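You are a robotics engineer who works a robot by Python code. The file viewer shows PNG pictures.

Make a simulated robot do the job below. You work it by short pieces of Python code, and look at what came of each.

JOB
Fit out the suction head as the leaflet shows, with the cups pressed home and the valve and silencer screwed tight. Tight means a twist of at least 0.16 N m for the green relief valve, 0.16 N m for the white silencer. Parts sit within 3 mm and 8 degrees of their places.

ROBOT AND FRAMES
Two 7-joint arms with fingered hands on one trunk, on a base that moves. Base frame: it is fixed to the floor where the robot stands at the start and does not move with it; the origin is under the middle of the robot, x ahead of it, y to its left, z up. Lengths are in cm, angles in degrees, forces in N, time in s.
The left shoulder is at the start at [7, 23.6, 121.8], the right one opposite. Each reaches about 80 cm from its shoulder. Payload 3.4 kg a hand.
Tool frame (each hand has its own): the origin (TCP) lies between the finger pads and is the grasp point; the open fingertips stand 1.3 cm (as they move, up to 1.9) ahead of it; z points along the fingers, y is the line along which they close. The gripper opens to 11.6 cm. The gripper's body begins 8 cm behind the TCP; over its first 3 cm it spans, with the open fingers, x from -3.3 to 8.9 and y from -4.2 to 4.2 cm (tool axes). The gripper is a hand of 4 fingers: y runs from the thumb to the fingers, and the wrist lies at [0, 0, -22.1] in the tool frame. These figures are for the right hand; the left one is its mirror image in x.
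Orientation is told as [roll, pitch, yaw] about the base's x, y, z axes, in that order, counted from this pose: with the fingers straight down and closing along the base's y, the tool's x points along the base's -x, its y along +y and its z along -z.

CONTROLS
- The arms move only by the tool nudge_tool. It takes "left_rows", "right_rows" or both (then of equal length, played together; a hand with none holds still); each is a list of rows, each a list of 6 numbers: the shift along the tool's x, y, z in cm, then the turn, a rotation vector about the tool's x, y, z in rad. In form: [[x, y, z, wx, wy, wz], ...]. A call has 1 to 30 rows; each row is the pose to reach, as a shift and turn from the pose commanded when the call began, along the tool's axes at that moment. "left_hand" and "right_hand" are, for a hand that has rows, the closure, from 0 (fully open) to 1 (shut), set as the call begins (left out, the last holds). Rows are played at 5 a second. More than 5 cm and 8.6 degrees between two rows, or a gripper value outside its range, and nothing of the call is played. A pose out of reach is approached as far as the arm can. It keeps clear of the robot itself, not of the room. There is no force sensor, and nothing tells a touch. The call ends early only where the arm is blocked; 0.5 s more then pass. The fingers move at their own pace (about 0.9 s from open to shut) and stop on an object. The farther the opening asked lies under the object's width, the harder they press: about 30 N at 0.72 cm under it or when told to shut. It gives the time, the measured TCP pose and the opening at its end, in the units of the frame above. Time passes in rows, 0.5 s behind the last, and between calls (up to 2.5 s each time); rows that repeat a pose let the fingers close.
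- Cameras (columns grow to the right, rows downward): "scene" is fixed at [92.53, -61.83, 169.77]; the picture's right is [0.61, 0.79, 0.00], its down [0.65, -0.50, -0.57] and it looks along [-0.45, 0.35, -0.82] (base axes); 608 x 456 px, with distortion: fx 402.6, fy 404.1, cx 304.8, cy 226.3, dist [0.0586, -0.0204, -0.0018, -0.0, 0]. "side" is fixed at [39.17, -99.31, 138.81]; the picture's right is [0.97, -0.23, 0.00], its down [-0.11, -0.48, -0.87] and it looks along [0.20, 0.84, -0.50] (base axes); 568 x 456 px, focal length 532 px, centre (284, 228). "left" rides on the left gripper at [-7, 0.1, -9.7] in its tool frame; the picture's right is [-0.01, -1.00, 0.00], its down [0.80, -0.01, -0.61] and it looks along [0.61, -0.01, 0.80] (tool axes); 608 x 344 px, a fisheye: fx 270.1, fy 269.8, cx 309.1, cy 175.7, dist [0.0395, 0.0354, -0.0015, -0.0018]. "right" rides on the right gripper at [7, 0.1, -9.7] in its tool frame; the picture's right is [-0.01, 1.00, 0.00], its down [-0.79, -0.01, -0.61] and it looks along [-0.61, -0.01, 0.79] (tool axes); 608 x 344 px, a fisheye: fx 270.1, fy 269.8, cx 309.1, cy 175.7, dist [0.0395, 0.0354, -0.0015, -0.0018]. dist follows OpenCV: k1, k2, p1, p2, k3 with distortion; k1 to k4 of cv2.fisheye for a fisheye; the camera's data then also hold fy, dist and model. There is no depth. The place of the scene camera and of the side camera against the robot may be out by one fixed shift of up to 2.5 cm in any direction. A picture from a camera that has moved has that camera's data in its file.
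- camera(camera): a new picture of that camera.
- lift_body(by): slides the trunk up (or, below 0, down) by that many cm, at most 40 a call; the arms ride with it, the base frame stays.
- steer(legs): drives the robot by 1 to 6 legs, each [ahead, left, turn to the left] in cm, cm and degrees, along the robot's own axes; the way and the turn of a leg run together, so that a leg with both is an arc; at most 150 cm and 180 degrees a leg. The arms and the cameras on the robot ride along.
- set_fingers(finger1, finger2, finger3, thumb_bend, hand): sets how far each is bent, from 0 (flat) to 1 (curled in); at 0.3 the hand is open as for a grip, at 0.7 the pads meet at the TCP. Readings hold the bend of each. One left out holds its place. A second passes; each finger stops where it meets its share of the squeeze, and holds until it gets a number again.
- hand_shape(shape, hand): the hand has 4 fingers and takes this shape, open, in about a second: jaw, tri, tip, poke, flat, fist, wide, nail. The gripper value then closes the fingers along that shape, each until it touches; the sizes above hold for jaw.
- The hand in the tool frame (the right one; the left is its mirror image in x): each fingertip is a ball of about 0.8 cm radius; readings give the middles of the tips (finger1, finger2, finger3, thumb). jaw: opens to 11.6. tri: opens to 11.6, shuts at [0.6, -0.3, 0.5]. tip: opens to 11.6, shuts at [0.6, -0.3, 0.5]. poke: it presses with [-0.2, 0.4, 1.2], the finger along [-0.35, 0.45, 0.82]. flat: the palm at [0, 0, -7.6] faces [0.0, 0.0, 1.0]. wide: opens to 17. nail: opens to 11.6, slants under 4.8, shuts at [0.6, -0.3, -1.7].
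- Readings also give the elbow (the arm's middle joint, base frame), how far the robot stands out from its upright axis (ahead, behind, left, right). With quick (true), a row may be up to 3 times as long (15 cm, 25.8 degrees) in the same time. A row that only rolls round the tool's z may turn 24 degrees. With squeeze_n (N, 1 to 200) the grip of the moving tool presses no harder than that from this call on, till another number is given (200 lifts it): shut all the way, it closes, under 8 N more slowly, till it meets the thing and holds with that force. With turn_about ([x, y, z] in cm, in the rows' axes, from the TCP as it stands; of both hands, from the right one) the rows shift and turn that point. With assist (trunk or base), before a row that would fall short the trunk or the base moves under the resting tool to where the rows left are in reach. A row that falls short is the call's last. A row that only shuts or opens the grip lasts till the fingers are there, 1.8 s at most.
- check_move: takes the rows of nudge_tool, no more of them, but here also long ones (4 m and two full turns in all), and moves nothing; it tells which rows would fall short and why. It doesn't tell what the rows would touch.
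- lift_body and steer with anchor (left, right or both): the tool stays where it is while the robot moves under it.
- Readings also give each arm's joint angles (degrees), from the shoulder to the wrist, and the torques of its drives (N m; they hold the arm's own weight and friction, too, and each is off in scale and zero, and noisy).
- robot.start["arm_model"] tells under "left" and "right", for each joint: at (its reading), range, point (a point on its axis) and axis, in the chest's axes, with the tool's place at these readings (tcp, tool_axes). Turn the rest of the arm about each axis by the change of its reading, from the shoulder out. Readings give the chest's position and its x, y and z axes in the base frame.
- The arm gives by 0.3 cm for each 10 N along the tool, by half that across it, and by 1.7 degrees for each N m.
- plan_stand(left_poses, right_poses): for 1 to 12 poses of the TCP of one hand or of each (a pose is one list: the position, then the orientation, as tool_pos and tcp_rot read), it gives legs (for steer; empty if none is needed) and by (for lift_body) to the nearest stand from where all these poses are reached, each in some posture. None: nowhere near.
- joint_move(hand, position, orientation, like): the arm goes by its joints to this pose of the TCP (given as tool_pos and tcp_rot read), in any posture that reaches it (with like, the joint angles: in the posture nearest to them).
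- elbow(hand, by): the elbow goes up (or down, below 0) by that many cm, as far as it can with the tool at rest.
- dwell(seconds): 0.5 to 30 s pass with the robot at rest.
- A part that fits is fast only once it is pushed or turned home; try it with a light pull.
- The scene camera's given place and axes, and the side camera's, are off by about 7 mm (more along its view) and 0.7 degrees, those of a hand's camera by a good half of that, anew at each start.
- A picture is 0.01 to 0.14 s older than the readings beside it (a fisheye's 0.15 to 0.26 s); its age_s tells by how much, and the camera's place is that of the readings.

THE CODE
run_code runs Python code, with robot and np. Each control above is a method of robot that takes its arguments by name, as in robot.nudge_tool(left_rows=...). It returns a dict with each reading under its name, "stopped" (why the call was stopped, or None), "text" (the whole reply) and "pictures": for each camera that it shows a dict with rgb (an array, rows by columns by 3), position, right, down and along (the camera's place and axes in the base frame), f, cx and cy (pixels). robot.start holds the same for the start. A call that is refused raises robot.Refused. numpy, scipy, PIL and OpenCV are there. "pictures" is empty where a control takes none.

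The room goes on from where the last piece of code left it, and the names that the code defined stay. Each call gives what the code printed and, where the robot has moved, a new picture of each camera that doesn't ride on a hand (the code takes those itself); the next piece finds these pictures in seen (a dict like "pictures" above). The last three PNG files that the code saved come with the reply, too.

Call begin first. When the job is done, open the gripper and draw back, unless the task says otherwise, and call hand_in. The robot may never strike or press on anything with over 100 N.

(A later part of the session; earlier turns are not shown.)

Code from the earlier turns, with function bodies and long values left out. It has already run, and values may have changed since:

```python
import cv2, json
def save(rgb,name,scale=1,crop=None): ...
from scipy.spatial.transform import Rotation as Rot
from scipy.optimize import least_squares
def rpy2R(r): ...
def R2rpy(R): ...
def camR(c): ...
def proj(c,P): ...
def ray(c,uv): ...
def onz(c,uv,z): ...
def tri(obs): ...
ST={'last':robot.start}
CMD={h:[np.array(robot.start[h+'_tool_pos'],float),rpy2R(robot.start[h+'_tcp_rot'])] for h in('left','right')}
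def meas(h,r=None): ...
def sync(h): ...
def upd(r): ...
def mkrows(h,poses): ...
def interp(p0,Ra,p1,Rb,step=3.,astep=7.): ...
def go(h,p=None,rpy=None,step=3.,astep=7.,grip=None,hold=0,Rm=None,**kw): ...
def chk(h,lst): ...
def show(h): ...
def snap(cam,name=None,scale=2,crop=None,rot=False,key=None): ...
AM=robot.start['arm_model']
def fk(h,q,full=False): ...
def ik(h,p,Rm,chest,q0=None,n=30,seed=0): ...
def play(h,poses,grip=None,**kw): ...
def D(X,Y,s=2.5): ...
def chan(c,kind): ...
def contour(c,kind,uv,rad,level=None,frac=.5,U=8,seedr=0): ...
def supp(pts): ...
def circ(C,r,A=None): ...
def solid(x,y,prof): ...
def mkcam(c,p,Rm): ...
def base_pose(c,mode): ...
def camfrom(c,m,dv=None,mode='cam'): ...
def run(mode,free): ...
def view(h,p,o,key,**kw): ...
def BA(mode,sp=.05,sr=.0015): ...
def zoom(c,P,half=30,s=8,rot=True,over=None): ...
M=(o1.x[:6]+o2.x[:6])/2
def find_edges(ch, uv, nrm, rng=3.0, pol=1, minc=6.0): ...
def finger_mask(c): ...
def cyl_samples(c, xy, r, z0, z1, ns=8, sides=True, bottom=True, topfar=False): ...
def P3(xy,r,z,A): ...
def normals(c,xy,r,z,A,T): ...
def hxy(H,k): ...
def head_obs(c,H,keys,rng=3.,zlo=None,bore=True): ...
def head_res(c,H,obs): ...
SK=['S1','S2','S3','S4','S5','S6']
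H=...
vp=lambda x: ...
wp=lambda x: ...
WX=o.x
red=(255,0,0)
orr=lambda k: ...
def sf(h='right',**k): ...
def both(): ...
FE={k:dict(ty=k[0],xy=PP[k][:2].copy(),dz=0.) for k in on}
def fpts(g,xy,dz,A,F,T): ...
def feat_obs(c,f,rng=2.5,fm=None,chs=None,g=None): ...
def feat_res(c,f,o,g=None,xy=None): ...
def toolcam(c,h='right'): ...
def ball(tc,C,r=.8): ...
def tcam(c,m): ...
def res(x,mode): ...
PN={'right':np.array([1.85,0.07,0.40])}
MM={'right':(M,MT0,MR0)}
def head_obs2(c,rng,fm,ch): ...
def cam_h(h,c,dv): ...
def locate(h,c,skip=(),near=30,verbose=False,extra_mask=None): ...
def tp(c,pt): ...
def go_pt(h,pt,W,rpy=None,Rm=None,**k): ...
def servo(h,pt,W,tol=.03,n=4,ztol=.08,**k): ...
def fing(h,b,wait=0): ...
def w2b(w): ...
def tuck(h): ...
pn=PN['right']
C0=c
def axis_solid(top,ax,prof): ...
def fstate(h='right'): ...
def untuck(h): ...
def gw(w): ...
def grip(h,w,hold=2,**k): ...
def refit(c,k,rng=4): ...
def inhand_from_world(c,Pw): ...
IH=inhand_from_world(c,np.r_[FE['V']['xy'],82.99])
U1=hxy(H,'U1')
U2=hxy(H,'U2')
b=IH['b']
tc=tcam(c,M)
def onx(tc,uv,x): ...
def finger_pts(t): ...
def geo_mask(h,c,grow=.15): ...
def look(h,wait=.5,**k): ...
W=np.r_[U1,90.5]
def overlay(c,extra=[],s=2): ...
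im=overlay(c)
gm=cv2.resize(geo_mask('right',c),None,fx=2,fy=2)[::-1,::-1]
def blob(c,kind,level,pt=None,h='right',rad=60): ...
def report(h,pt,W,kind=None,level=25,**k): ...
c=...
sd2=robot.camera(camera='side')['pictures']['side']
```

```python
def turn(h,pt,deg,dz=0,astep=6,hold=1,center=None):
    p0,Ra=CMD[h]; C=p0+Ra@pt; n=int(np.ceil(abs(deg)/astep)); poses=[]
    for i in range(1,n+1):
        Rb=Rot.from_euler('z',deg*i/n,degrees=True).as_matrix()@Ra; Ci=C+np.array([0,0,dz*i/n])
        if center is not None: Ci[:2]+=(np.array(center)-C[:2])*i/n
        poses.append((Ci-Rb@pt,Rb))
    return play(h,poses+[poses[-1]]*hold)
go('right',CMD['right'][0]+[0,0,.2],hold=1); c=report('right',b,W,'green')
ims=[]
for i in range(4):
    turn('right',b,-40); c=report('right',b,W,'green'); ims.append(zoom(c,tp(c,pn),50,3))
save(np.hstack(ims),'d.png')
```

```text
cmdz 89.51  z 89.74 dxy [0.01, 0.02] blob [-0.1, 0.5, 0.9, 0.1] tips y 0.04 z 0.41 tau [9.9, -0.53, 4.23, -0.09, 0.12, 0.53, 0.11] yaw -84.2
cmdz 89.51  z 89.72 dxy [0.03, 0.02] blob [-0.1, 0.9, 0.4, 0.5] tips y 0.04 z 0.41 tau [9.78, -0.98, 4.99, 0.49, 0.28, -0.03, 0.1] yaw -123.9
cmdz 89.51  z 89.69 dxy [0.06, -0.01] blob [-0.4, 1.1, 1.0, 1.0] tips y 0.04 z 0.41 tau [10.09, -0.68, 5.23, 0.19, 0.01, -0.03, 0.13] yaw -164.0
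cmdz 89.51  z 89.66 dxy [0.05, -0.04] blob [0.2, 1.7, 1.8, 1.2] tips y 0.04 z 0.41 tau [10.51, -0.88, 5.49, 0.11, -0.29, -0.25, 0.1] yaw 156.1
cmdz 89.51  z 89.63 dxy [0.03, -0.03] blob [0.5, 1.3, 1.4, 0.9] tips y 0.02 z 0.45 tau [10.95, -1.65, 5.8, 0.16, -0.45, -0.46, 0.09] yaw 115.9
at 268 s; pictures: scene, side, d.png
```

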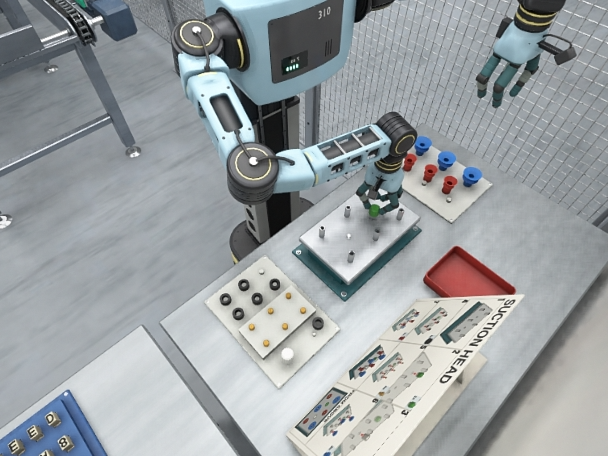

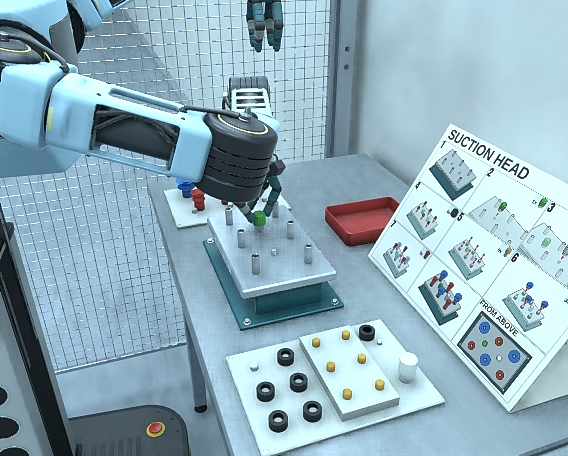

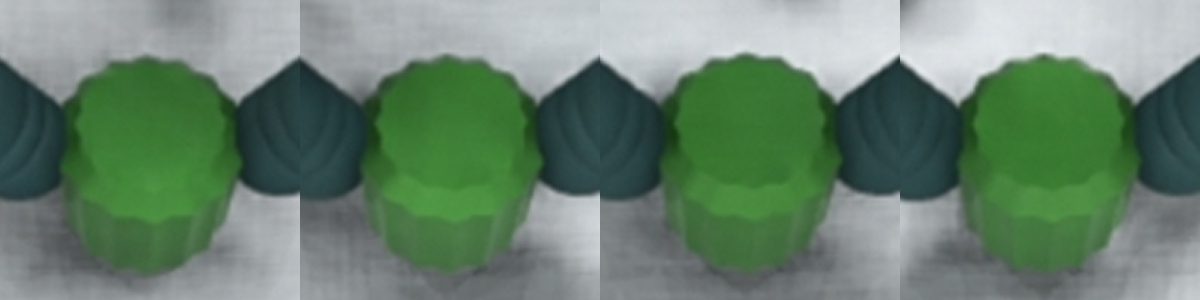

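```python
for i in range(3):
    turn('right',b,-35,dz=-.025); c=report('right',b,W,'green')
show('right')
go('right',CMD['right'][0]+[0,0,.15],hold=0)
grip('right',3.1,hold=3); fstate(); c=look('right',verbose=True)
def fit_z(c,xy,prof,kind,level,z0):
    ct=contour(c,kind,proj(c,np.r_[xy,z0+2.7])[0],60,level=level); s=supp(ct)
    o=least_squares(lambda x:np.r_[supp(proj(c,solid(xy[0]+x[1],xy[1]+x[2],[(r,x[0]+z) for r,z in prof])))-s,x[1:]/.03],[z0,0,0],loss='soft_l1',f_scale=.5)
    return o.x,o.fun.std()
VPR=[(1.0,3.5),(1.24,3.24),(1.24,1.2)]
print('on tray (ref 82.99)',fit_z(C0,[69.184,-42.149],VPR,'green',25,83))
print('now',fit_z(c,U1,VPR,'green',25,89.6))
sd2=robot.camera(camera='side')['pictures']['side']
save(np.hstack([zoom(c,tp(c,pn),60,5),zoom(sd2,tp(c,pn)+[0,0,-1],30,10,rot=False)]),'d.png')
```

```text
cmdz 89.48  z 89.64 dxy [0.01, -0.05] blob [0.9, 1.5, 1.4, 1.5] tips y 0.02 z 0.45 tau [11.18, -0.88, 5.65, 0.35, -0.52, -0.09, 0.09] yaw 80.9
cmdz 89.46  z 89.61 dxy [-0.01, -0.03] blob [0.7, 1.2, 0.8, 1.8] tips y 0.02 z 0.45 tau [11.01, -1.06, 5.32, 0.6, -0.42, -0.09, 0.1] yaw 45.8
cmdz 89.43  z 89.58 dxy [-0.04, -0.05] blob [1.2, 2.1, 1.6, 2.0] tips y -0.01 z 0.41 tau [10.58, -0.53, 4.6, 0.53, -0.39, 0.54, 0.1] yaw 10.9
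t 274.7 right pos [58.58, -10.49, 92.78] rot [-0.2, 0.1, 10.8] w 1.86 err [0.08 0.11 0.17] 
   q [62.5, 16.7, -77.0, 94.6, -116.1, 96.2, 152.5] tau [10.58, -0.53, 4.6, 0.53, -0.39, 0.54, 0.1] elb [47.13, -38.95, 113.04]
   w 3.23 [0.59, 0.6, 0.59, 0.59] [1.83, 2.51, 0.4] [1.94, -2.36, 0.49] tau [11.54, -1.98, 6.03, 1.86, 0.08, 0.08, 0.1]
  loc dv [0.02 0.07 0.07] [-0.04  0.    0.12] med 0.14 ['S1', 'S1', 'S2', 'S2', 'S3', 'S3', 'S5', 'S6', 'S6']
on tray (ref 82.99) (array([82.98,  0.02,  0.  ]), np.float64(0.4968644392858159))
now (array([89.61, -0.01,  0.01]), np.float64(0.35537887450999756))
at 277 s; pictures: scene, side, d.png
```

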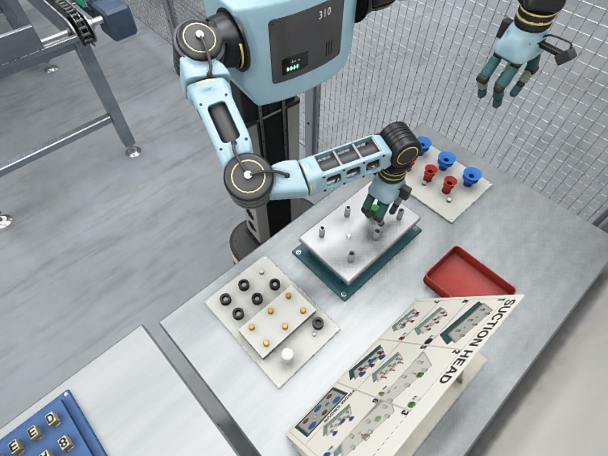

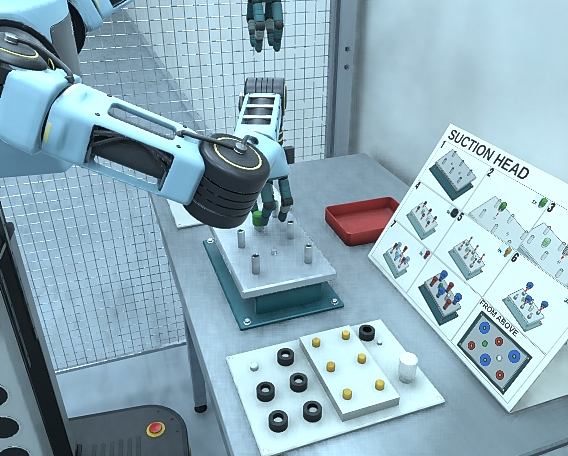

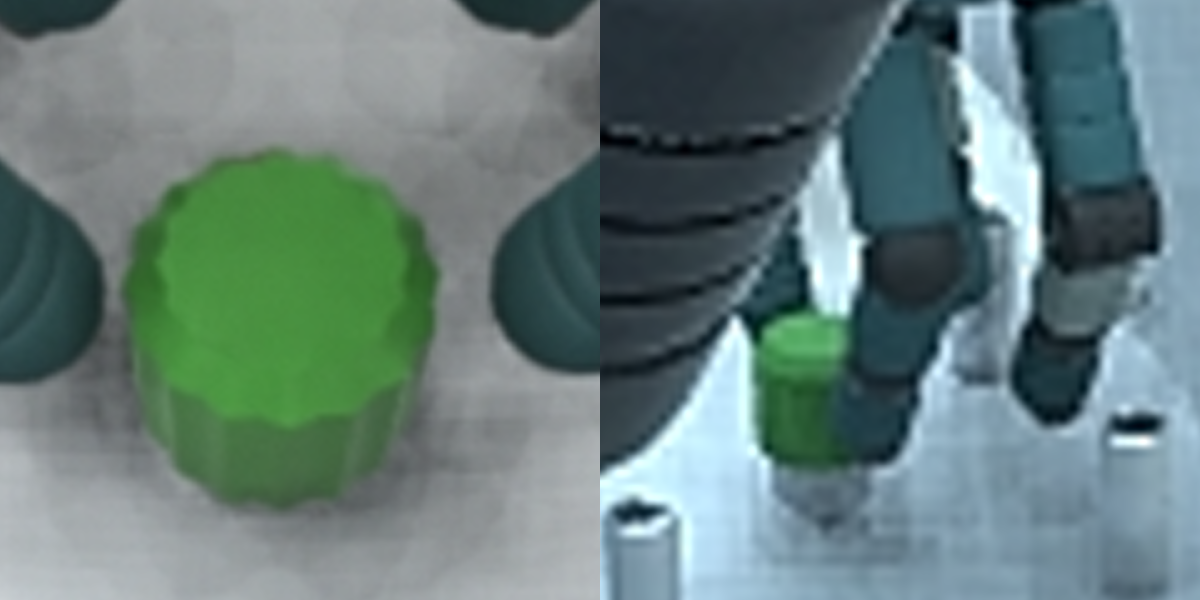

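```python
def jac(h,q,pt):
    m=AM[h]; T=np.eye(4); P=[];Ax=[]
    for i in range(7):
        a=np.array(m['axis'][i]); a=a/np.linalg.norm(a); p=np.array(m['point'][i])
        P.append(T[:3,:3]@p+T[:3,3]); Ax.append(T[:3,:3]@a)
        Rr=Rot.from_rotvec(a*np.radians(q[i]-m['at'][i])).as_matrix(); Ti=np.eye(4); Ti[:3,:3]=Rr; Ti[:3,3]=p-Rr@p; T=T@Ti
    Rm=T[:3,:3]@np.array(m['tool_axes']).T; x=T[:3,:3]@np.array(m['tcp'])+T[:3,3]+Rm@pt
    return np.array([np.r_[np.cross(a,(x-p)/100),a] for a,p in zip(Ax,P)]),Rm
def tare(h): ST['tau0']=np.array(ST['last'][h+'_joint torques'])
def wrench(h,pt):
    r=ST['last']; J,Rm=jac(h,r[h+'_joint angles'],pt); d=np.array(r[h+'_joint torques'])-ST['tau0']
    w=1/np.array([.7,.7,.7,.7,.04,.04,.015]); A=J[:,[0,1,2,5]]
    x=np.linalg.lstsq(A*w[:,None],d*w,rcond=None)[0]   # what the hand exerts, base axes
    return x[:3],-x[3],Rm.T@x[:3]
def fix_elbow(h,z=121):
    e=ST['last'][h+'_elbow'][2]
    if e<z-3:
        upd(robot.elbow(hand=h,by=float(z-e))); print('  elbow',ST['last'][h+'_elbow'])
def rewind(h,xy,zp,yaw):
    pn=PN[h]; go(h,CMD[h][0]+[0,0,2.],step=1)
    y0=R2rpy(CMD[h][1])[2]; turn(h,pn,(yaw-y0)%360,astep=8,hold=0); fix_elbow(h)
    c=look(h); W=np.r_[xy,zp]; go(h,CMD[h][0]+W-tp(c,pn),step=.7,hold=1); c=servo(h,pn,W,tol=.05,n=2); tare(h); return c
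def stroke(h,xy,total,step,kind,pitch=.3,lim=.2,level=25):
    pn=PN[h]; done=0; out=[]
    while done<total-1e-6:
        d=min(step,total-done); turn(h,pn,-d,dz=-pitch*d/360); done+=d
        c=look(h); F,Mz,Ft=wrench(h,pn); P=tp(c,pn)
        print('  %3d° z %.2f dxy %s F %s Mz %.3f tau7 %.2f w %.2f q7 %.0f'%(done,P[2],(P[:2]-xy).round(2).tolist(),F.round(1).tolist(),Mz,ST['last'][h+'_joint torques'][6],ST['last'][h+'_width'],ST['last'][h+'_joint angles'][6])); out.append(c)
        if Mz>lim: break
    return out
c=rewind('right',U1,89.61+2.7,290)
grip('right',1.65,hold=4); fstate(); print(wrench('right',pn))
cs=stroke('right',U1,275,25,'green',lim=.12)
save(np.vstack([np.hstack([zoom(x,tp(x,pn),45,3) for x in cs[:6]])]),'d.png')
```

```text
servo err [0.017, 0.028, -0.023] med 0.12 5
   w 1.98 [0.63, 0.72, 0.73, 0.62] [1.89, 1.85, 0.43] [1.88, -1.78, 0.41] tau [12.24, -0.7, 6.84, -0.04, -0.12, 0.02, 0.1]
(array([ 0.92, -0.12,  0.12]), np.float64(-0.025769012858184382), array([-0.43,  0.83, -0.11]))
   25° z 92.34 dxy [-0.01, -0.01] F [1.3, 1.4, -1.5] Mz 0.019 tau7 0.15 w 1.88 q7 -94
   50° z 92.32 dxy [-0.02, -0.0] F [1.4, 1.0, -1.9] Mz -0.003 tau7 0.12 w 1.89 q7 -68
   75° z 92.30 dxy [-0.01, 0.02] F [2.1, 1.6, -2.1] Mz 0.023 tau7 0.13 w 1.89 q7 -42
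  100° z 92.29 dxy [0.03, 0.03] F [4.1, 1.0, -2.0] Mz 0.027 tau7 0.13 w 1.89 q7 -17
  125° z 92.27 dxy [0.04, 0.04] F [3.8, 1.0, -1.8] Mz 0.018 tau7 0.09 w 1.88 q7 8
  150° z 92.26 dxy [0.06, 0.03] F [3.3, 0.6, -1.8] Mz 0.018 tau7 0.08 w 1.87 q7 32
  175° z 92.22 dxy [0.03, -0.0] F [2.7, -0.8, -1.0] Mz 0.019 tau7 0.09 w 1.89 q7 56
  200° z 92.23 dxy [0.06, -0.01] F [3.0, -1.0, -1.3] Mz 0.005 tau7 0.06 w 1.85 q7 78
  225° z 92.23 dxy [0.05, -0.03] F [2.5, -0.8, -1.0] Mz 0.027 tau7 0.09 w 1.86 q7 101
  250° z 92.21 dxy [0.06, -0.05] F [2.8, -1.1, -1.3] Mz 0.016 tau7 0.08 w 1.87 q7 124
  275° z 92.19 dxy [0.05, -0.05] F [3.3, -1.1, -0.9] Mz 0.012 tau7 0.09 w 1.87 q7 147
at 314 s; pictures: scene, side, d.png
```

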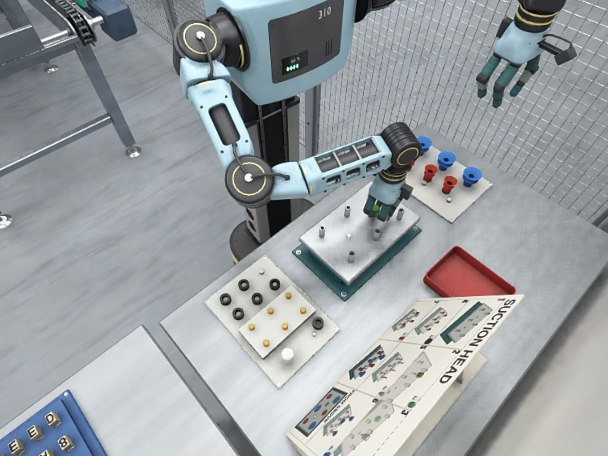

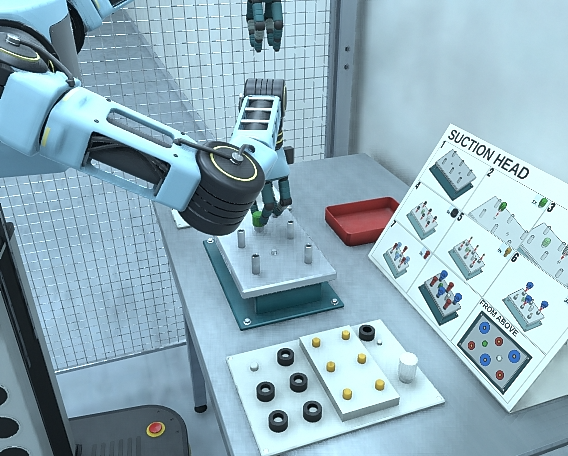

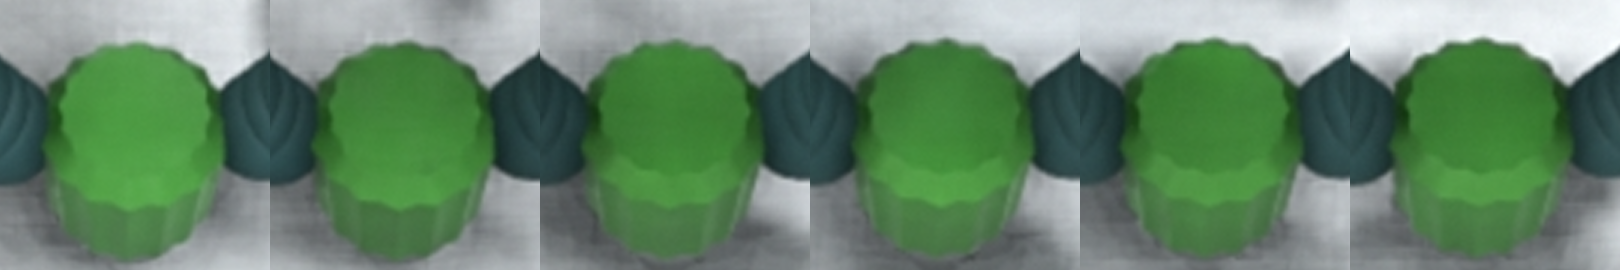

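```python
grip('right',3.1,hold=3); c=look('right'); z=fit_z(c,U1,VPR,'green',25,89.5); print('valve',z)
c=rewind('right',U1,z[0][0]+2.75,290)
grip('right',1.65,hold=4); fstate()
cs=stroke('right',U1,275,25,'green',pitch=.25,lim=.1)
```

```text
valve (array([89.48, -0.01,  0.01]), np.float64(0.4008479164383083))
  servo err [-0.058, -0.031, 0.042] med 0.13 6
  servo err [0.014, -0.004, 0.014] med 0.12 5
   w 1.91 [0.63, 0.72, 0.72, 0.62] [1.88, 1.8, 0.37] [1.96, -1.79, 0.38] tau [12.29, -0.82, 6.94, 0.43, 0.06, -0.03, 0.08]
   25° z 92.24 dxy [-0.03, 0.0] F [0.2, -1.2, 1.5] Mz 0.023 tau7 0.13 w 1.91 q7 -95
   50° z 92.21 dxy [-0.02, 0.01] F [-0.6, -1.1, -1.2] Mz -0.001 tau7 0.10 w 1.92 q7 -68
   75° z 92.19 dxy [-0.0, 0.02] F [0.5, -0.3, -1.3] Mz 0.001 tau7 0.11 w 1.92 q7 -43
  100° z 92.17 dxy [0.01, 0.03] F [0.0, 0.9, -1.6] Mz 0.016 tau7 0.10 w 1.92 q7 -17
  125° z 92.17 dxy [0.02, 0.01] F [0.8, 0.6, -1.6] Mz 0.014 tau7 0.10 w 1.92 q7 8
  150° z 92.15 dxy [0.03, 0.0] F [1.8, -0.0, -1.2] Mz 0.001 tau7 0.08 w 1.93 q7 32
  175° z 92.13 dxy [0.03, -0.01] F [2.1, -0.6, -1.0] Mz 0.021 tau7 0.09 w 1.93 q7 55
  200° z 92.12 dxy [0.04, -0.03] F [2.5, -1.5, -1.0] Mz 0.036 tau7 0.09 w 1.93 q7 78
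  225° z 92.15 dxy [0.05, -0.05] F [1.7, -1.1, -1.0] Mz 0.016 tau7 0.08 w 1.84 q7 100
  250° z 92.13 dxy [0.03, -0.06] F [1.0, -0.5, -1.1] Mz 0.018 tau7 0.10 w 1.84 q7 123
  275° z 92.11 dxy [0.0, -0.08] F [0.7, -1.6, -1.2] Mz 0.021 tau7 0.09 w 1.84 q7 146
at 354 s; pictures: scene, side
```

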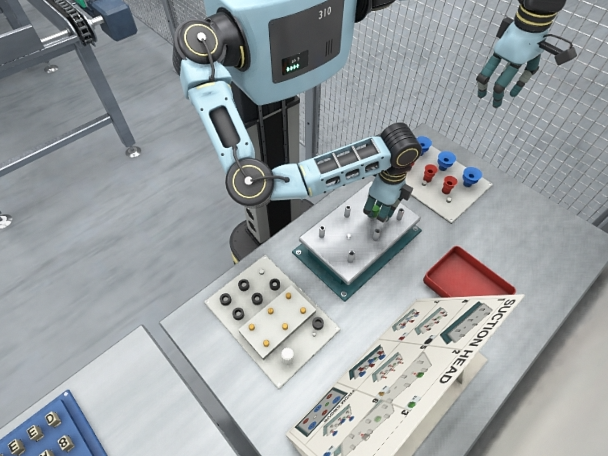

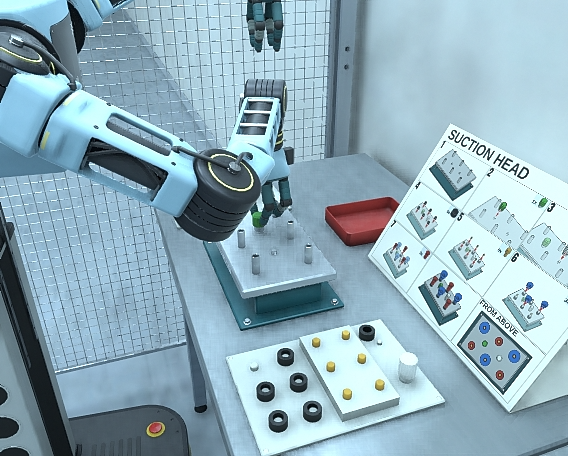

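```python
show('right')
grip('right',3.1,hold=3); c=look('right'); z=fit_z(c,U1,VPR,'green',25,89.4); print('valve',z)
c=rewind('right',U1,z[0][0]+2.8,290)
grip('right',1.65,hold=4); fstate()
cs=stroke('right',U1,270,15,'green',pitch=.2,lim=.1)
```

```text
t 354.0 right pos [58.52, -10.52, 92.47] rot [-0.2, 0.3, 15.3] w 1.84 err [ 0.04 -0.05  0.04] 
   q [56.6, 14.8, -70.8, 94.1, -121.9, 100.6, 145.5] tau [11.13, -1.14, 5.3, 1.7, -0.21, 0.31, 0.09] elb [45.68, -38.3, 111.08]
valve (array([89.39, -0.01,  0.01]), np.float64(0.35239804973766914))
  servo err [-0.018, 0.048, -0.012] med 0.13 5
  servo err [0.009, -0.031, 0.04] med 0.13 5
   w 1.96 [0.63, 0.72, 0.72, 0.62] [1.93, 1.84, 0.48] [1.84, -1.85, 0.41] tau [12.24, -1.01, 7.04, 0.6, 0.11, 0.01, 0.07]
   15° z 92.12 dxy [0.02, 0.04] F [0.4, 1.6, 0.9] Mz 0.020 tau7 0.13 w 1.89 q7 -105
   30° z 92.13 dxy [0.01, 0.04] F [-0.1, 0.7, 1.1] Mz 0.004 tau7 0.10 w 1.89 q7 -90
   45° z 92.12 dxy [0.01, 0.04] F [-0.7, 1.3, 1.3] Mz 0.002 tau7 0.08 w 1.89 q7 -74
   60° z 92.11 dxy [0.02, 0.03] F [0.4, 1.0, 1.2] Mz 0.016 tau7 0.11 w 1.89 q7 -58
   75° z 92.08 dxy [0.03, 0.05] F [1.2, 2.7, 0.4] Mz 0.029 tau7 0.10 w 1.89 q7 -42
   90° z 92.02 dxy [0.06, 0.04] F [2.2, 2.0, -1.5] Mz 0.023 tau7 0.10 w 1.90 q7 -28
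  105° z 92.06 dxy [0.06, 0.06] F [1.7, 2.8, -0.8] Mz 0.020 tau7 0.07 w 1.89 q7 -12
  120° z 92.06 dxy [0.08, 0.05] F [2.0, 1.6, 0.4] Mz 0.006 tau7 0.07 w 1.88 q7 2
  135° z 92.07 dxy [0.07, 0.03] F [1.8, 1.9, -0.2] Mz 0.025 tau7 0.08 w 1.78 q7 17
  150° z 92.07 dxy [0.08, 0.03] F [1.3, 2.9, 0.7] Mz 0.035 tau7 0.08 w 1.85 q7 31
  165° z 92.02 dxy [0.08, 0.02] F [2.2, 1.9, -0.7] Mz 0.002 tau7 0.05 w 1.77 q7 45
  180° z 92.00 dxy [0.09, 0.02] F [2.6, 3.1, -0.8] Mz 0.002 tau7 0.04 w 1.76 q7 58
  195° z 92.05 dxy [0.05, 0.01] F [2.1, 1.8, 1.3] Mz 0.030 tau7 0.09 w 1.76 q7 72
  210° z 92.03 dxy [0.1, -0.0] F [3.1, 1.5, 0.9] Mz 0.009 tau7 0.06 w 1.89 q7 86
  225° z 92.01 dxy [0.07, -0.0] F [2.5, 1.7, 1.8] Mz 0.036 tau7 0.11 w 1.90 q7 99
  240° z 92.01 dxy [0.05, -0.0] F [3.5, 0.4, 1.6] Mz 0.022 tau7 0.08 w 1.90 q7 113
  255° z 92.00 dxy [0.05, -0.0] F [3.1, 1.1, 0.7] Mz 0.023 tau7 0.11 w 1.88 q7 126
  270° z 91.98 dxy [-0.0, -0.0] F [2.6, 0.3, -0.7] Mz 0.029 tau7 0.12 w 1.87 q7 140
at 403 s; pictures: scene, side
```

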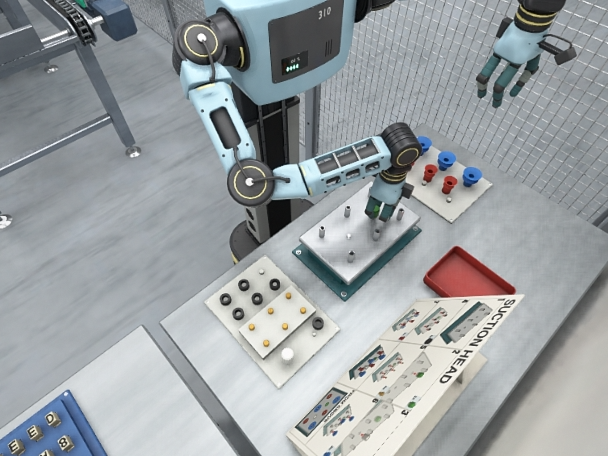

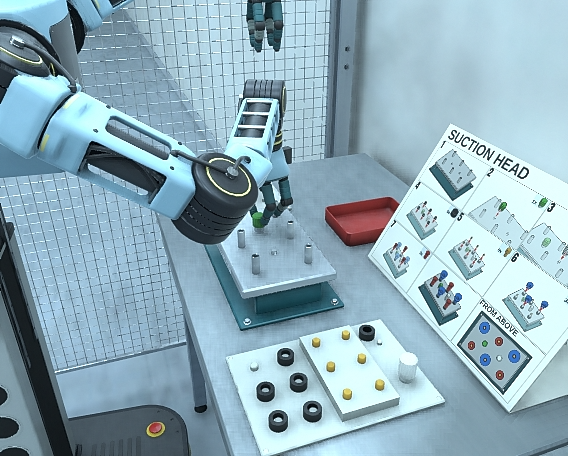

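```python
grip('right',3.1,hold=3); c=look('right'); z=fit_z(c,U1,VPR,'green',25,89.3); print('valve',z)
c=rewind('right',U1,z[0][0]+2.8,290)
grip('right',1.65,hold=4); fstate()
cs=stroke('right',U1,270,15,'green',pitch=.15,lim=.09)
```

```text
valve (array([89.27, -0.  , -0.  ]), np.float64(0.3412969618839675))
  servo err [-0.045, 0.002, -0.021] med 0.13 5
   w 1.93 [0.64, 0.72, 0.72, 0.62] [1.94, 1.68, 0.37] [1.88, -1.82, 0.38] tau [12.18, -0.89, 6.92, 0.39, 0.07, -0.02, 0.11]
   15° z 92.12 dxy [0.01, -0.01] F [-0.2, 0.8, 1.0] Mz 0.023 tau7 0.13 w 1.87 q7 -105
   30° z 92.11 dxy [0.04, 0.03] F [1.4, 2.0, -1.4] Mz 0.002 tau7 0.13 w 1.88 q7 -90
   45° z 92.08 dxy [0.01, 0.03] F [0.1, 1.5, -1.5] Mz 0.011 tau7 0.11 w 1.91 q7 -74
   60° z 92.08 dxy [0.02, 0.02] F [2.0, 2.5, 0.8] Mz 0.022 tau7 0.13 w 1.88 q7 -58
   75° z 92.07 dxy [0.02, 0.02] F [2.0, 2.2, 0.5] Mz 0.024 tau7 0.12 w 1.88 q7 -43
   90° z 92.04 dxy [0.04, 0.01] F [3.3, 2.3, 0.8] Mz 0.020 tau7 0.11 w 1.88 q7 -28
  105° z 92.07 dxy [0.05, 0.03] F [3.9, 1.9, -1.3] Mz 0.021 tau7 0.10 w 1.82 q7 -12
  120° z 92.06 dxy [0.07, 0.03] F [3.0, 0.5, -1.3] Mz -0.009 tau7 0.08 w 1.74 q7 3
  135° z 92.05 dxy [0.05, 0.04] F [1.5, 1.7, -1.6] Mz -0.001 tau7 0.07 w 1.81 q7 17
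  150° z 92.06 dxy [0.08, 0.03] F [3.4, 0.5, -1.4] Mz -0.003 tau7 0.06 w 1.73 q7 31
  165° z 91.98 dxy [0.07, 0.02] F [1.8, 1.3, -1.5] Mz -0.000 tau7 0.07 w 1.83 q7 45
  180° z 91.98 dxy [0.07, 0.0] F [2.3, 1.1, 0.1] Mz -0.024 tau7 0.04 w 1.80 q7 59
  195° z 92.01 dxy [0.09, -0.02] F [2.6, 0.1, 1.8] Mz 0.027 tau7 0.09 w 1.88 q7 72
  210° z 92.03 dxy [0.1, -0.03] F [3.5, 0.7, -0.1] Mz 0.020 tau7 0.07 w 1.85 q7 86
  225° z 92.02 dxy [0.11, -0.04] F [4.1, 0.2, 0.0] Mz 0.024 tau7 0.07 w 1.85 q7 100
  240° z 92.01 dxy [0.04, -0.03] F [2.2, -0.2, -0.8] Mz 0.013 tau7 0.09 w 1.83 q7 113
  255° z 92.00 dxy [0.06, -0.04] F [3.1, -0.6, -1.2] Mz 0.029 tau7 0.10 w 1.95 q7 126
  270° z 91.99 dxy [0.04, -0.04] F [3.1, -0.9, -0.4] Mz -0.017 tau7 0.06 w 1.86 q7 140
at 453 s; pictures: scene, side
```

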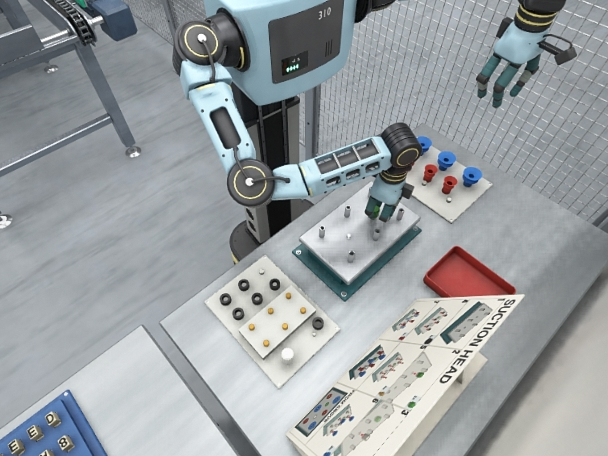

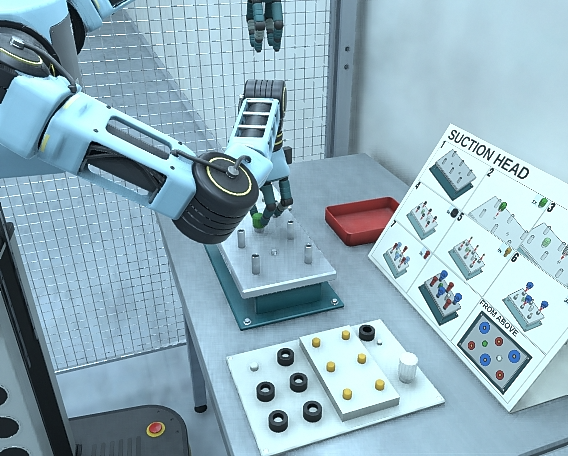

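```python
grip('right',3.1,hold=3); c=look('right'); z=fit_z(c,U1,VPR,'green',25,89.2); print('valve',z)
c=rewind('right',U1,z[0][0]+2.8,290)
grip('right',1.65,hold=4); fstate()
cs=stroke('right',U1,264,12,'green',pitch=.15,lim=.09)
save(np.hstack([zoom(x,tp(x,pn),45,4) for x in cs[-4:]]),'d.png')
```

```text
valve (array([89.16, -0.01,  0.01]), np.float64(0.4092659987770622))
  servo err [-0.019, -0.018, -0.026] med 0.13 5
   w 2.06 [0.64, 0.73, 0.72, 0.62] [1.92, 1.78, 0.31] [1.91, -1.83, 0.46] tau [12.69, -1.23, 7.46, 0.39, -0.09, -0.08, 0.15]
   12° z 91.92 dxy [0.01, 0.0] F [0.7, -0.1, 1.4] Mz 0.026 tau7 0.14 w 2.07 q7 -109
   24° z 91.91 dxy [0.01, 0.01] F [1.2, 0.6, 1.2] Mz 0.018 tau7 0.14 w 2.07 q7 -96
   36° z 91.92 dxy [0.01, 0.01] F [1.0, -0.1, 1.4] Mz 0.022 tau7 0.14 w 2.07 q7 -84
   48° z 91.92 dxy [0.02, 0.01] F [1.9, 0.1, 1.1] Mz 0.020 tau7 0.15 w 2.07 q7 -71
   60° z 91.91 dxy [0.01, 0.01] F [0.9, 0.7, 1.4] Mz 0.036 tau7 0.14 w 2.07 q7 -58
   72° z 91.91 dxy [0.02, 0.0] F [1.7, -0.1, 1.0] Mz 0.009 tau7 0.13 w 2.07 q7 -46
   84° z 91.87 dxy [0.05, -0.0] F [1.5, 0.6, 1.0] Mz 0.058 tau7 0.16 w 2.06 q7 -35
   96° z 91.91 dxy [0.07, 0.01] F [2.3, 1.4, 1.3] Mz 0.177 tau7 0.26 w 2.06 q7 -23
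at 480 s; pictures: scene, side, d.png
```

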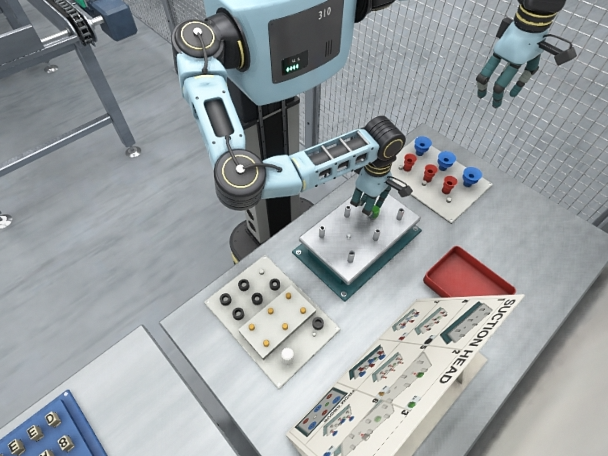

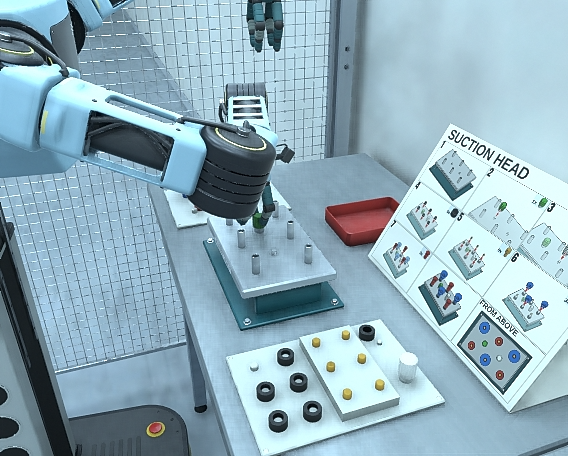

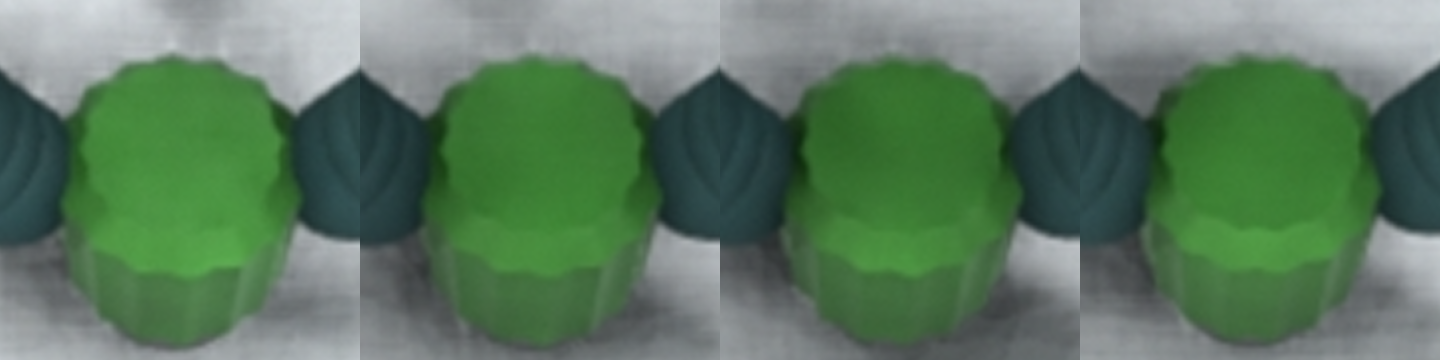

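```python
cs2=stroke('right',U1,24,3,'green',pitch=.0,lim=.26)
save(np.hstack([zoom(x,tp(x,pn),45,4) for x in [cs[-1]]+cs2[-3:]]),'d.png')
```

```text
3° z 91.90 dxy [0.07, 0.01] F [1.8, 1.2, 1.3] Mz 0.207 tau7 0.29 w 2.07 q7 -20
    6° z 91.90 dxy [0.07, 0.01] F [1.6, 1.4, 1.0] Mz 0.241 tau7 0.32 w 2.06 q7 -17
    9° z 91.92 dxy [0.08, 0.01] F [1.2, 1.3, 3.3] Mz 0.251 tau7 0.33 w 2.06 q7 -14
   12° z 91.89 dxy [0.19, 0.02] F [-1.6, 1.6, 1.2] Mz 0.150 tau7 0.22 w 2.07 q7 -10
   15° z 91.89 dxy [0.25, 0.02] F [-1.3, 1.4, 0.6] Mz 0.194 tau7 0.27 w 2.02 q7 -8
   18° z 91.89 dxy [0.26, 0.02] F [-2.0, 2.4, 0.9] Mz 0.210 tau7 0.27 w 2.01 q7 -5
   21° z 91.91 dxy [0.25, 0.0] F [-1.5, 2.1, 1.1] Mz 0.204 tau7 0.27 w 2.02 q7 -2
   24° z 91.91 dxy [0.22, 0.01] F [-1.7, 1.5, 1.1] Mz 0.250 tau7 0.33 w 2.02 q7 1
at 492 s; pictures: scene, side, d.png
```

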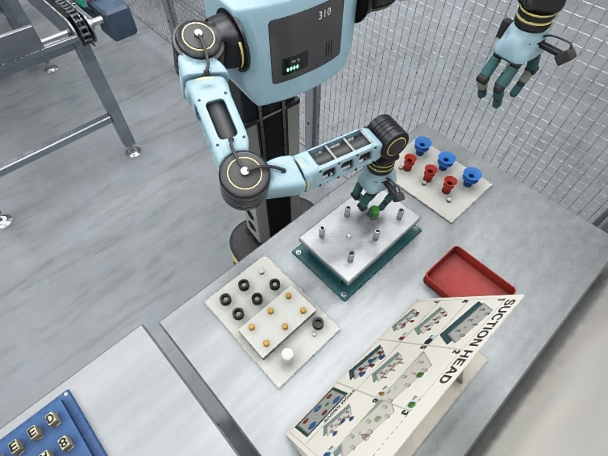

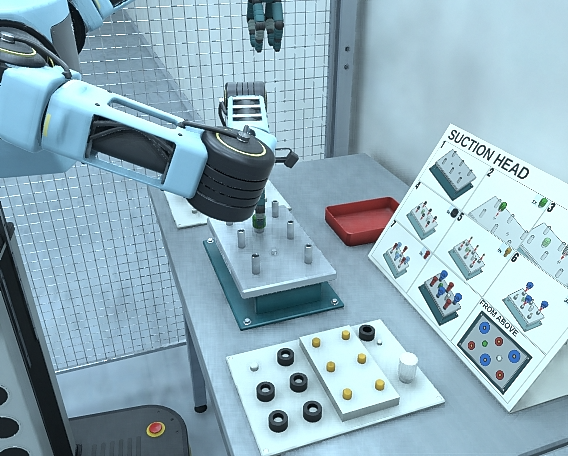

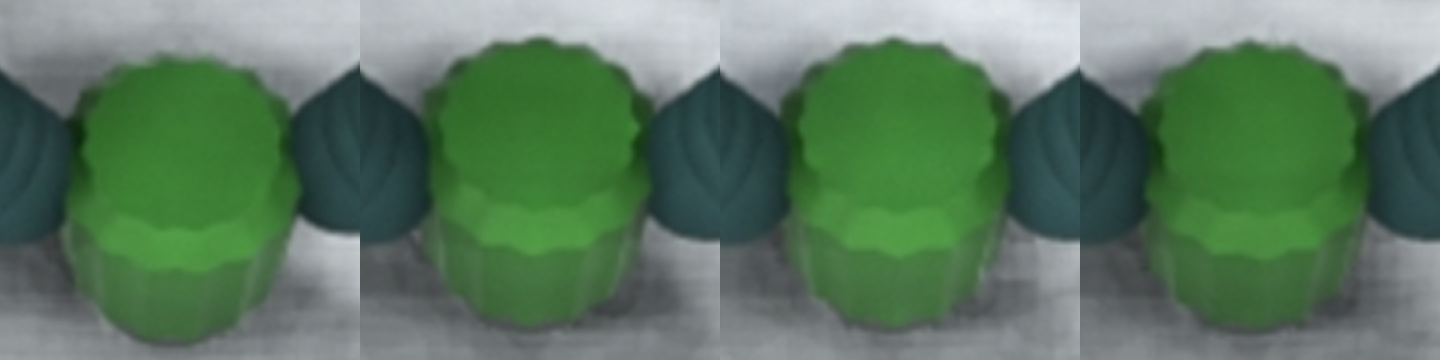

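```python
grip('right',3.2,hold=3); c=look('right'); print('valve',fit_z(c,U1,VPR,'green',25,89.2), wrench('right',pn))
go('right',CMD['right'][0]+[0,0,6],step=1.5)
FE['V']=dict(ty='V',xy=U1.copy(),dz=89.14-82.99)
go_pt('right',pn,[60,-22,98],[0,0,120],step=3,astep=8)
grip('right',3.6,hold=0)
WXY=WX[:2].copy()
go_pt('right',pn,[68,-44,98],[0,0,96],step=3,astep=8)
go_pt('right',pn,[*WXY,90],step=2,hold=1)
c=look('right',verbose=True); print(tp(c,pn)); show('right')
WP=[(1.0,4.22),(1.24,4.0),(1.24,.9),(.9,0)]
save(np.hstack([zoom(c,np.r_[WXY,86],60,5),zoom(c,np.r_[WXY,86],60,5,over=[(circ(np.r_[WXY,82.99+z],r),red) for r,z in WP])]),'d.png'); save(c['rgb'][::-1,::-1],'r.png',2)
```

```text
valve (array([89.09,  0.01, -0.  ]), np.float64(0.23383267738574337)) (array([ 0.19,  0.03, -0.59]), np.float64(0.0006596599117427743), array([ 0.18, -0.07,  0.59]))
  loc dv [-0.08 -0.01  0.06] [ 0.03 -0.02 -0.01] med 0.12 ['B3', 'B6', 'R2', 'R3', 'R4', 'R5', 'R6']
[ 71.07 -47.82  89.99]
t 502.5 right pos [71.05, -46.0, 90.31] rot [0.0, -0.1, 96.2] w 3.67 err [ 0.17  0.09 -0.09] 
   q [63.0, 48.9, -68.9, 69.1, -106.4, 83.7, 11.5] tau [12.36, 2.78, 5.91, 1.13, 0.03, 0.03, 0.13] elb [41.09, -52.54, 116.79]
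at 503 s; pictures: scene, side, d.png, r.png
```

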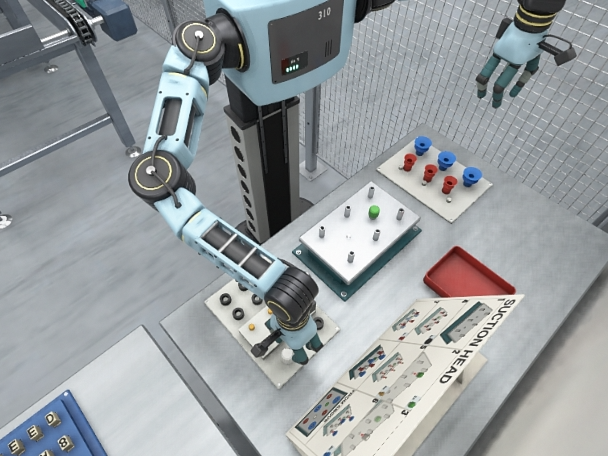

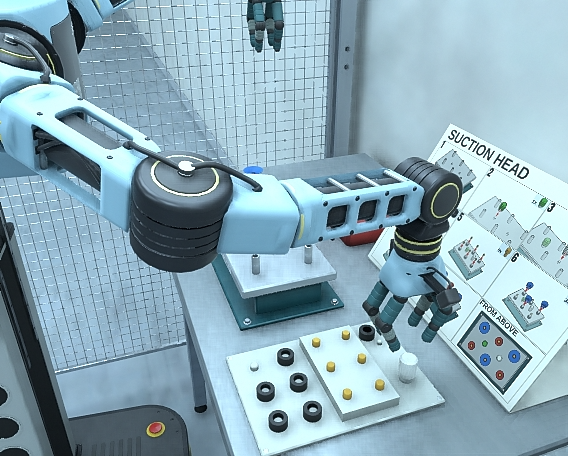

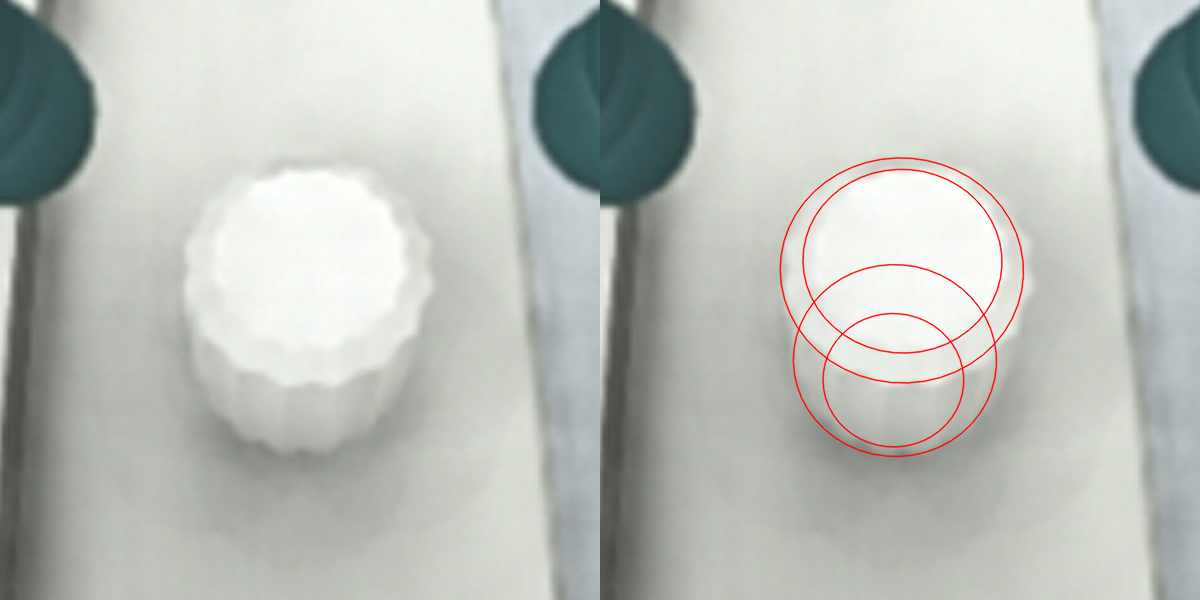

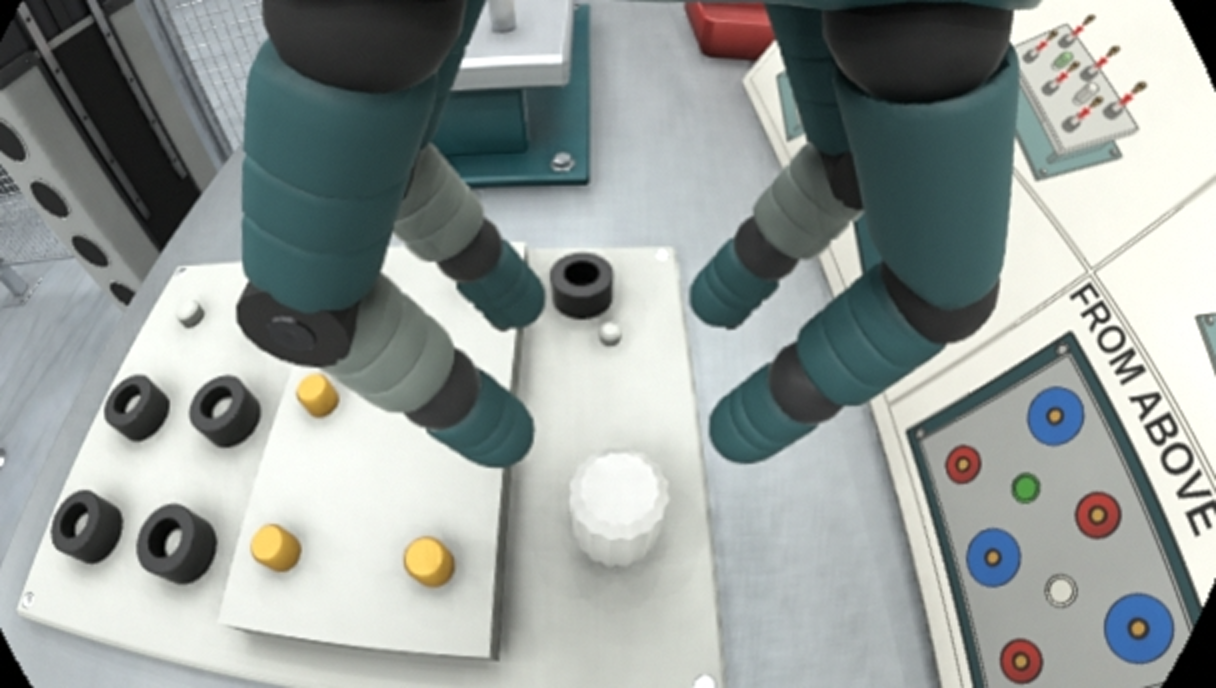

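```python
WXY=WXY+[.065,.025]
W=np.r_[WXY,86.2]
go('right',CMD['right'][0]+W-tp(c,pn),step=1,hold=1)
c=servo('right',pn,W,tol=.05,n=3); Cs0=c
grip('right',2.3,hold=2); grip('right',1.65,hold=4); fstate(); Cg=look('right')
IH=inhand_from_world(Cg,np.r_[WXY,82.99]); print(IH); b=IH['b']
go('right',CMD['right'][0]+[0,0,2],step=.5,hold=1); go('right',CMD['right'][0]+[0,0,12],step=2,hold=1); fstate()
c=look('right'); tc=tcam(c,M)
WP2=[(.97,0),(1.22,.25),(1.22,3.3),(.9,4.22)]
ov=[(x,red) for x in axis_solid(IH['b']+4.22*IH['ax'],IH['ax'],WP2)]
sd2=robot.camera(camera='side')['pictures']['side']
save(np.hstack([zoom(tcam(Cs0,M),pn,50,4,over=ov),zoom(tcam(Cg,M),pn,50,4),zoom(tc,pn,50,4,over=ov),zoom(sd2,tp(c,pn)+[0,0,-1],25,8,rot=False)]),'d.png')
```

```text
servo err [-0.114, 0.037, 0.032] med 0.14 8
  servo err [-0.019, 0.043, 0.016] med 0.15 8
   w 1.86 [0.63, 0.71, 0.71, 0.62] [1.87, 1.95, 0.39] [1.92, -1.86, 0.41] tau [12.41, 2.05, 5.35, 0.77, 0.02, 0.09, 0.1]
{'b': array([1.83, 0.1 , 3.63]), 'ax': array([-0., -0., -1.])}
   w 1.76 [0.62, 0.68, 0.69, 0.63] [1.87, 1.95, 0.39] [1.91, -1.94, 0.49] tau [12.99, 1.45, 6.26, 0.46, 0.04, 0.12, 0.06]
at 513 s; pictures: scene, side, d.png
```

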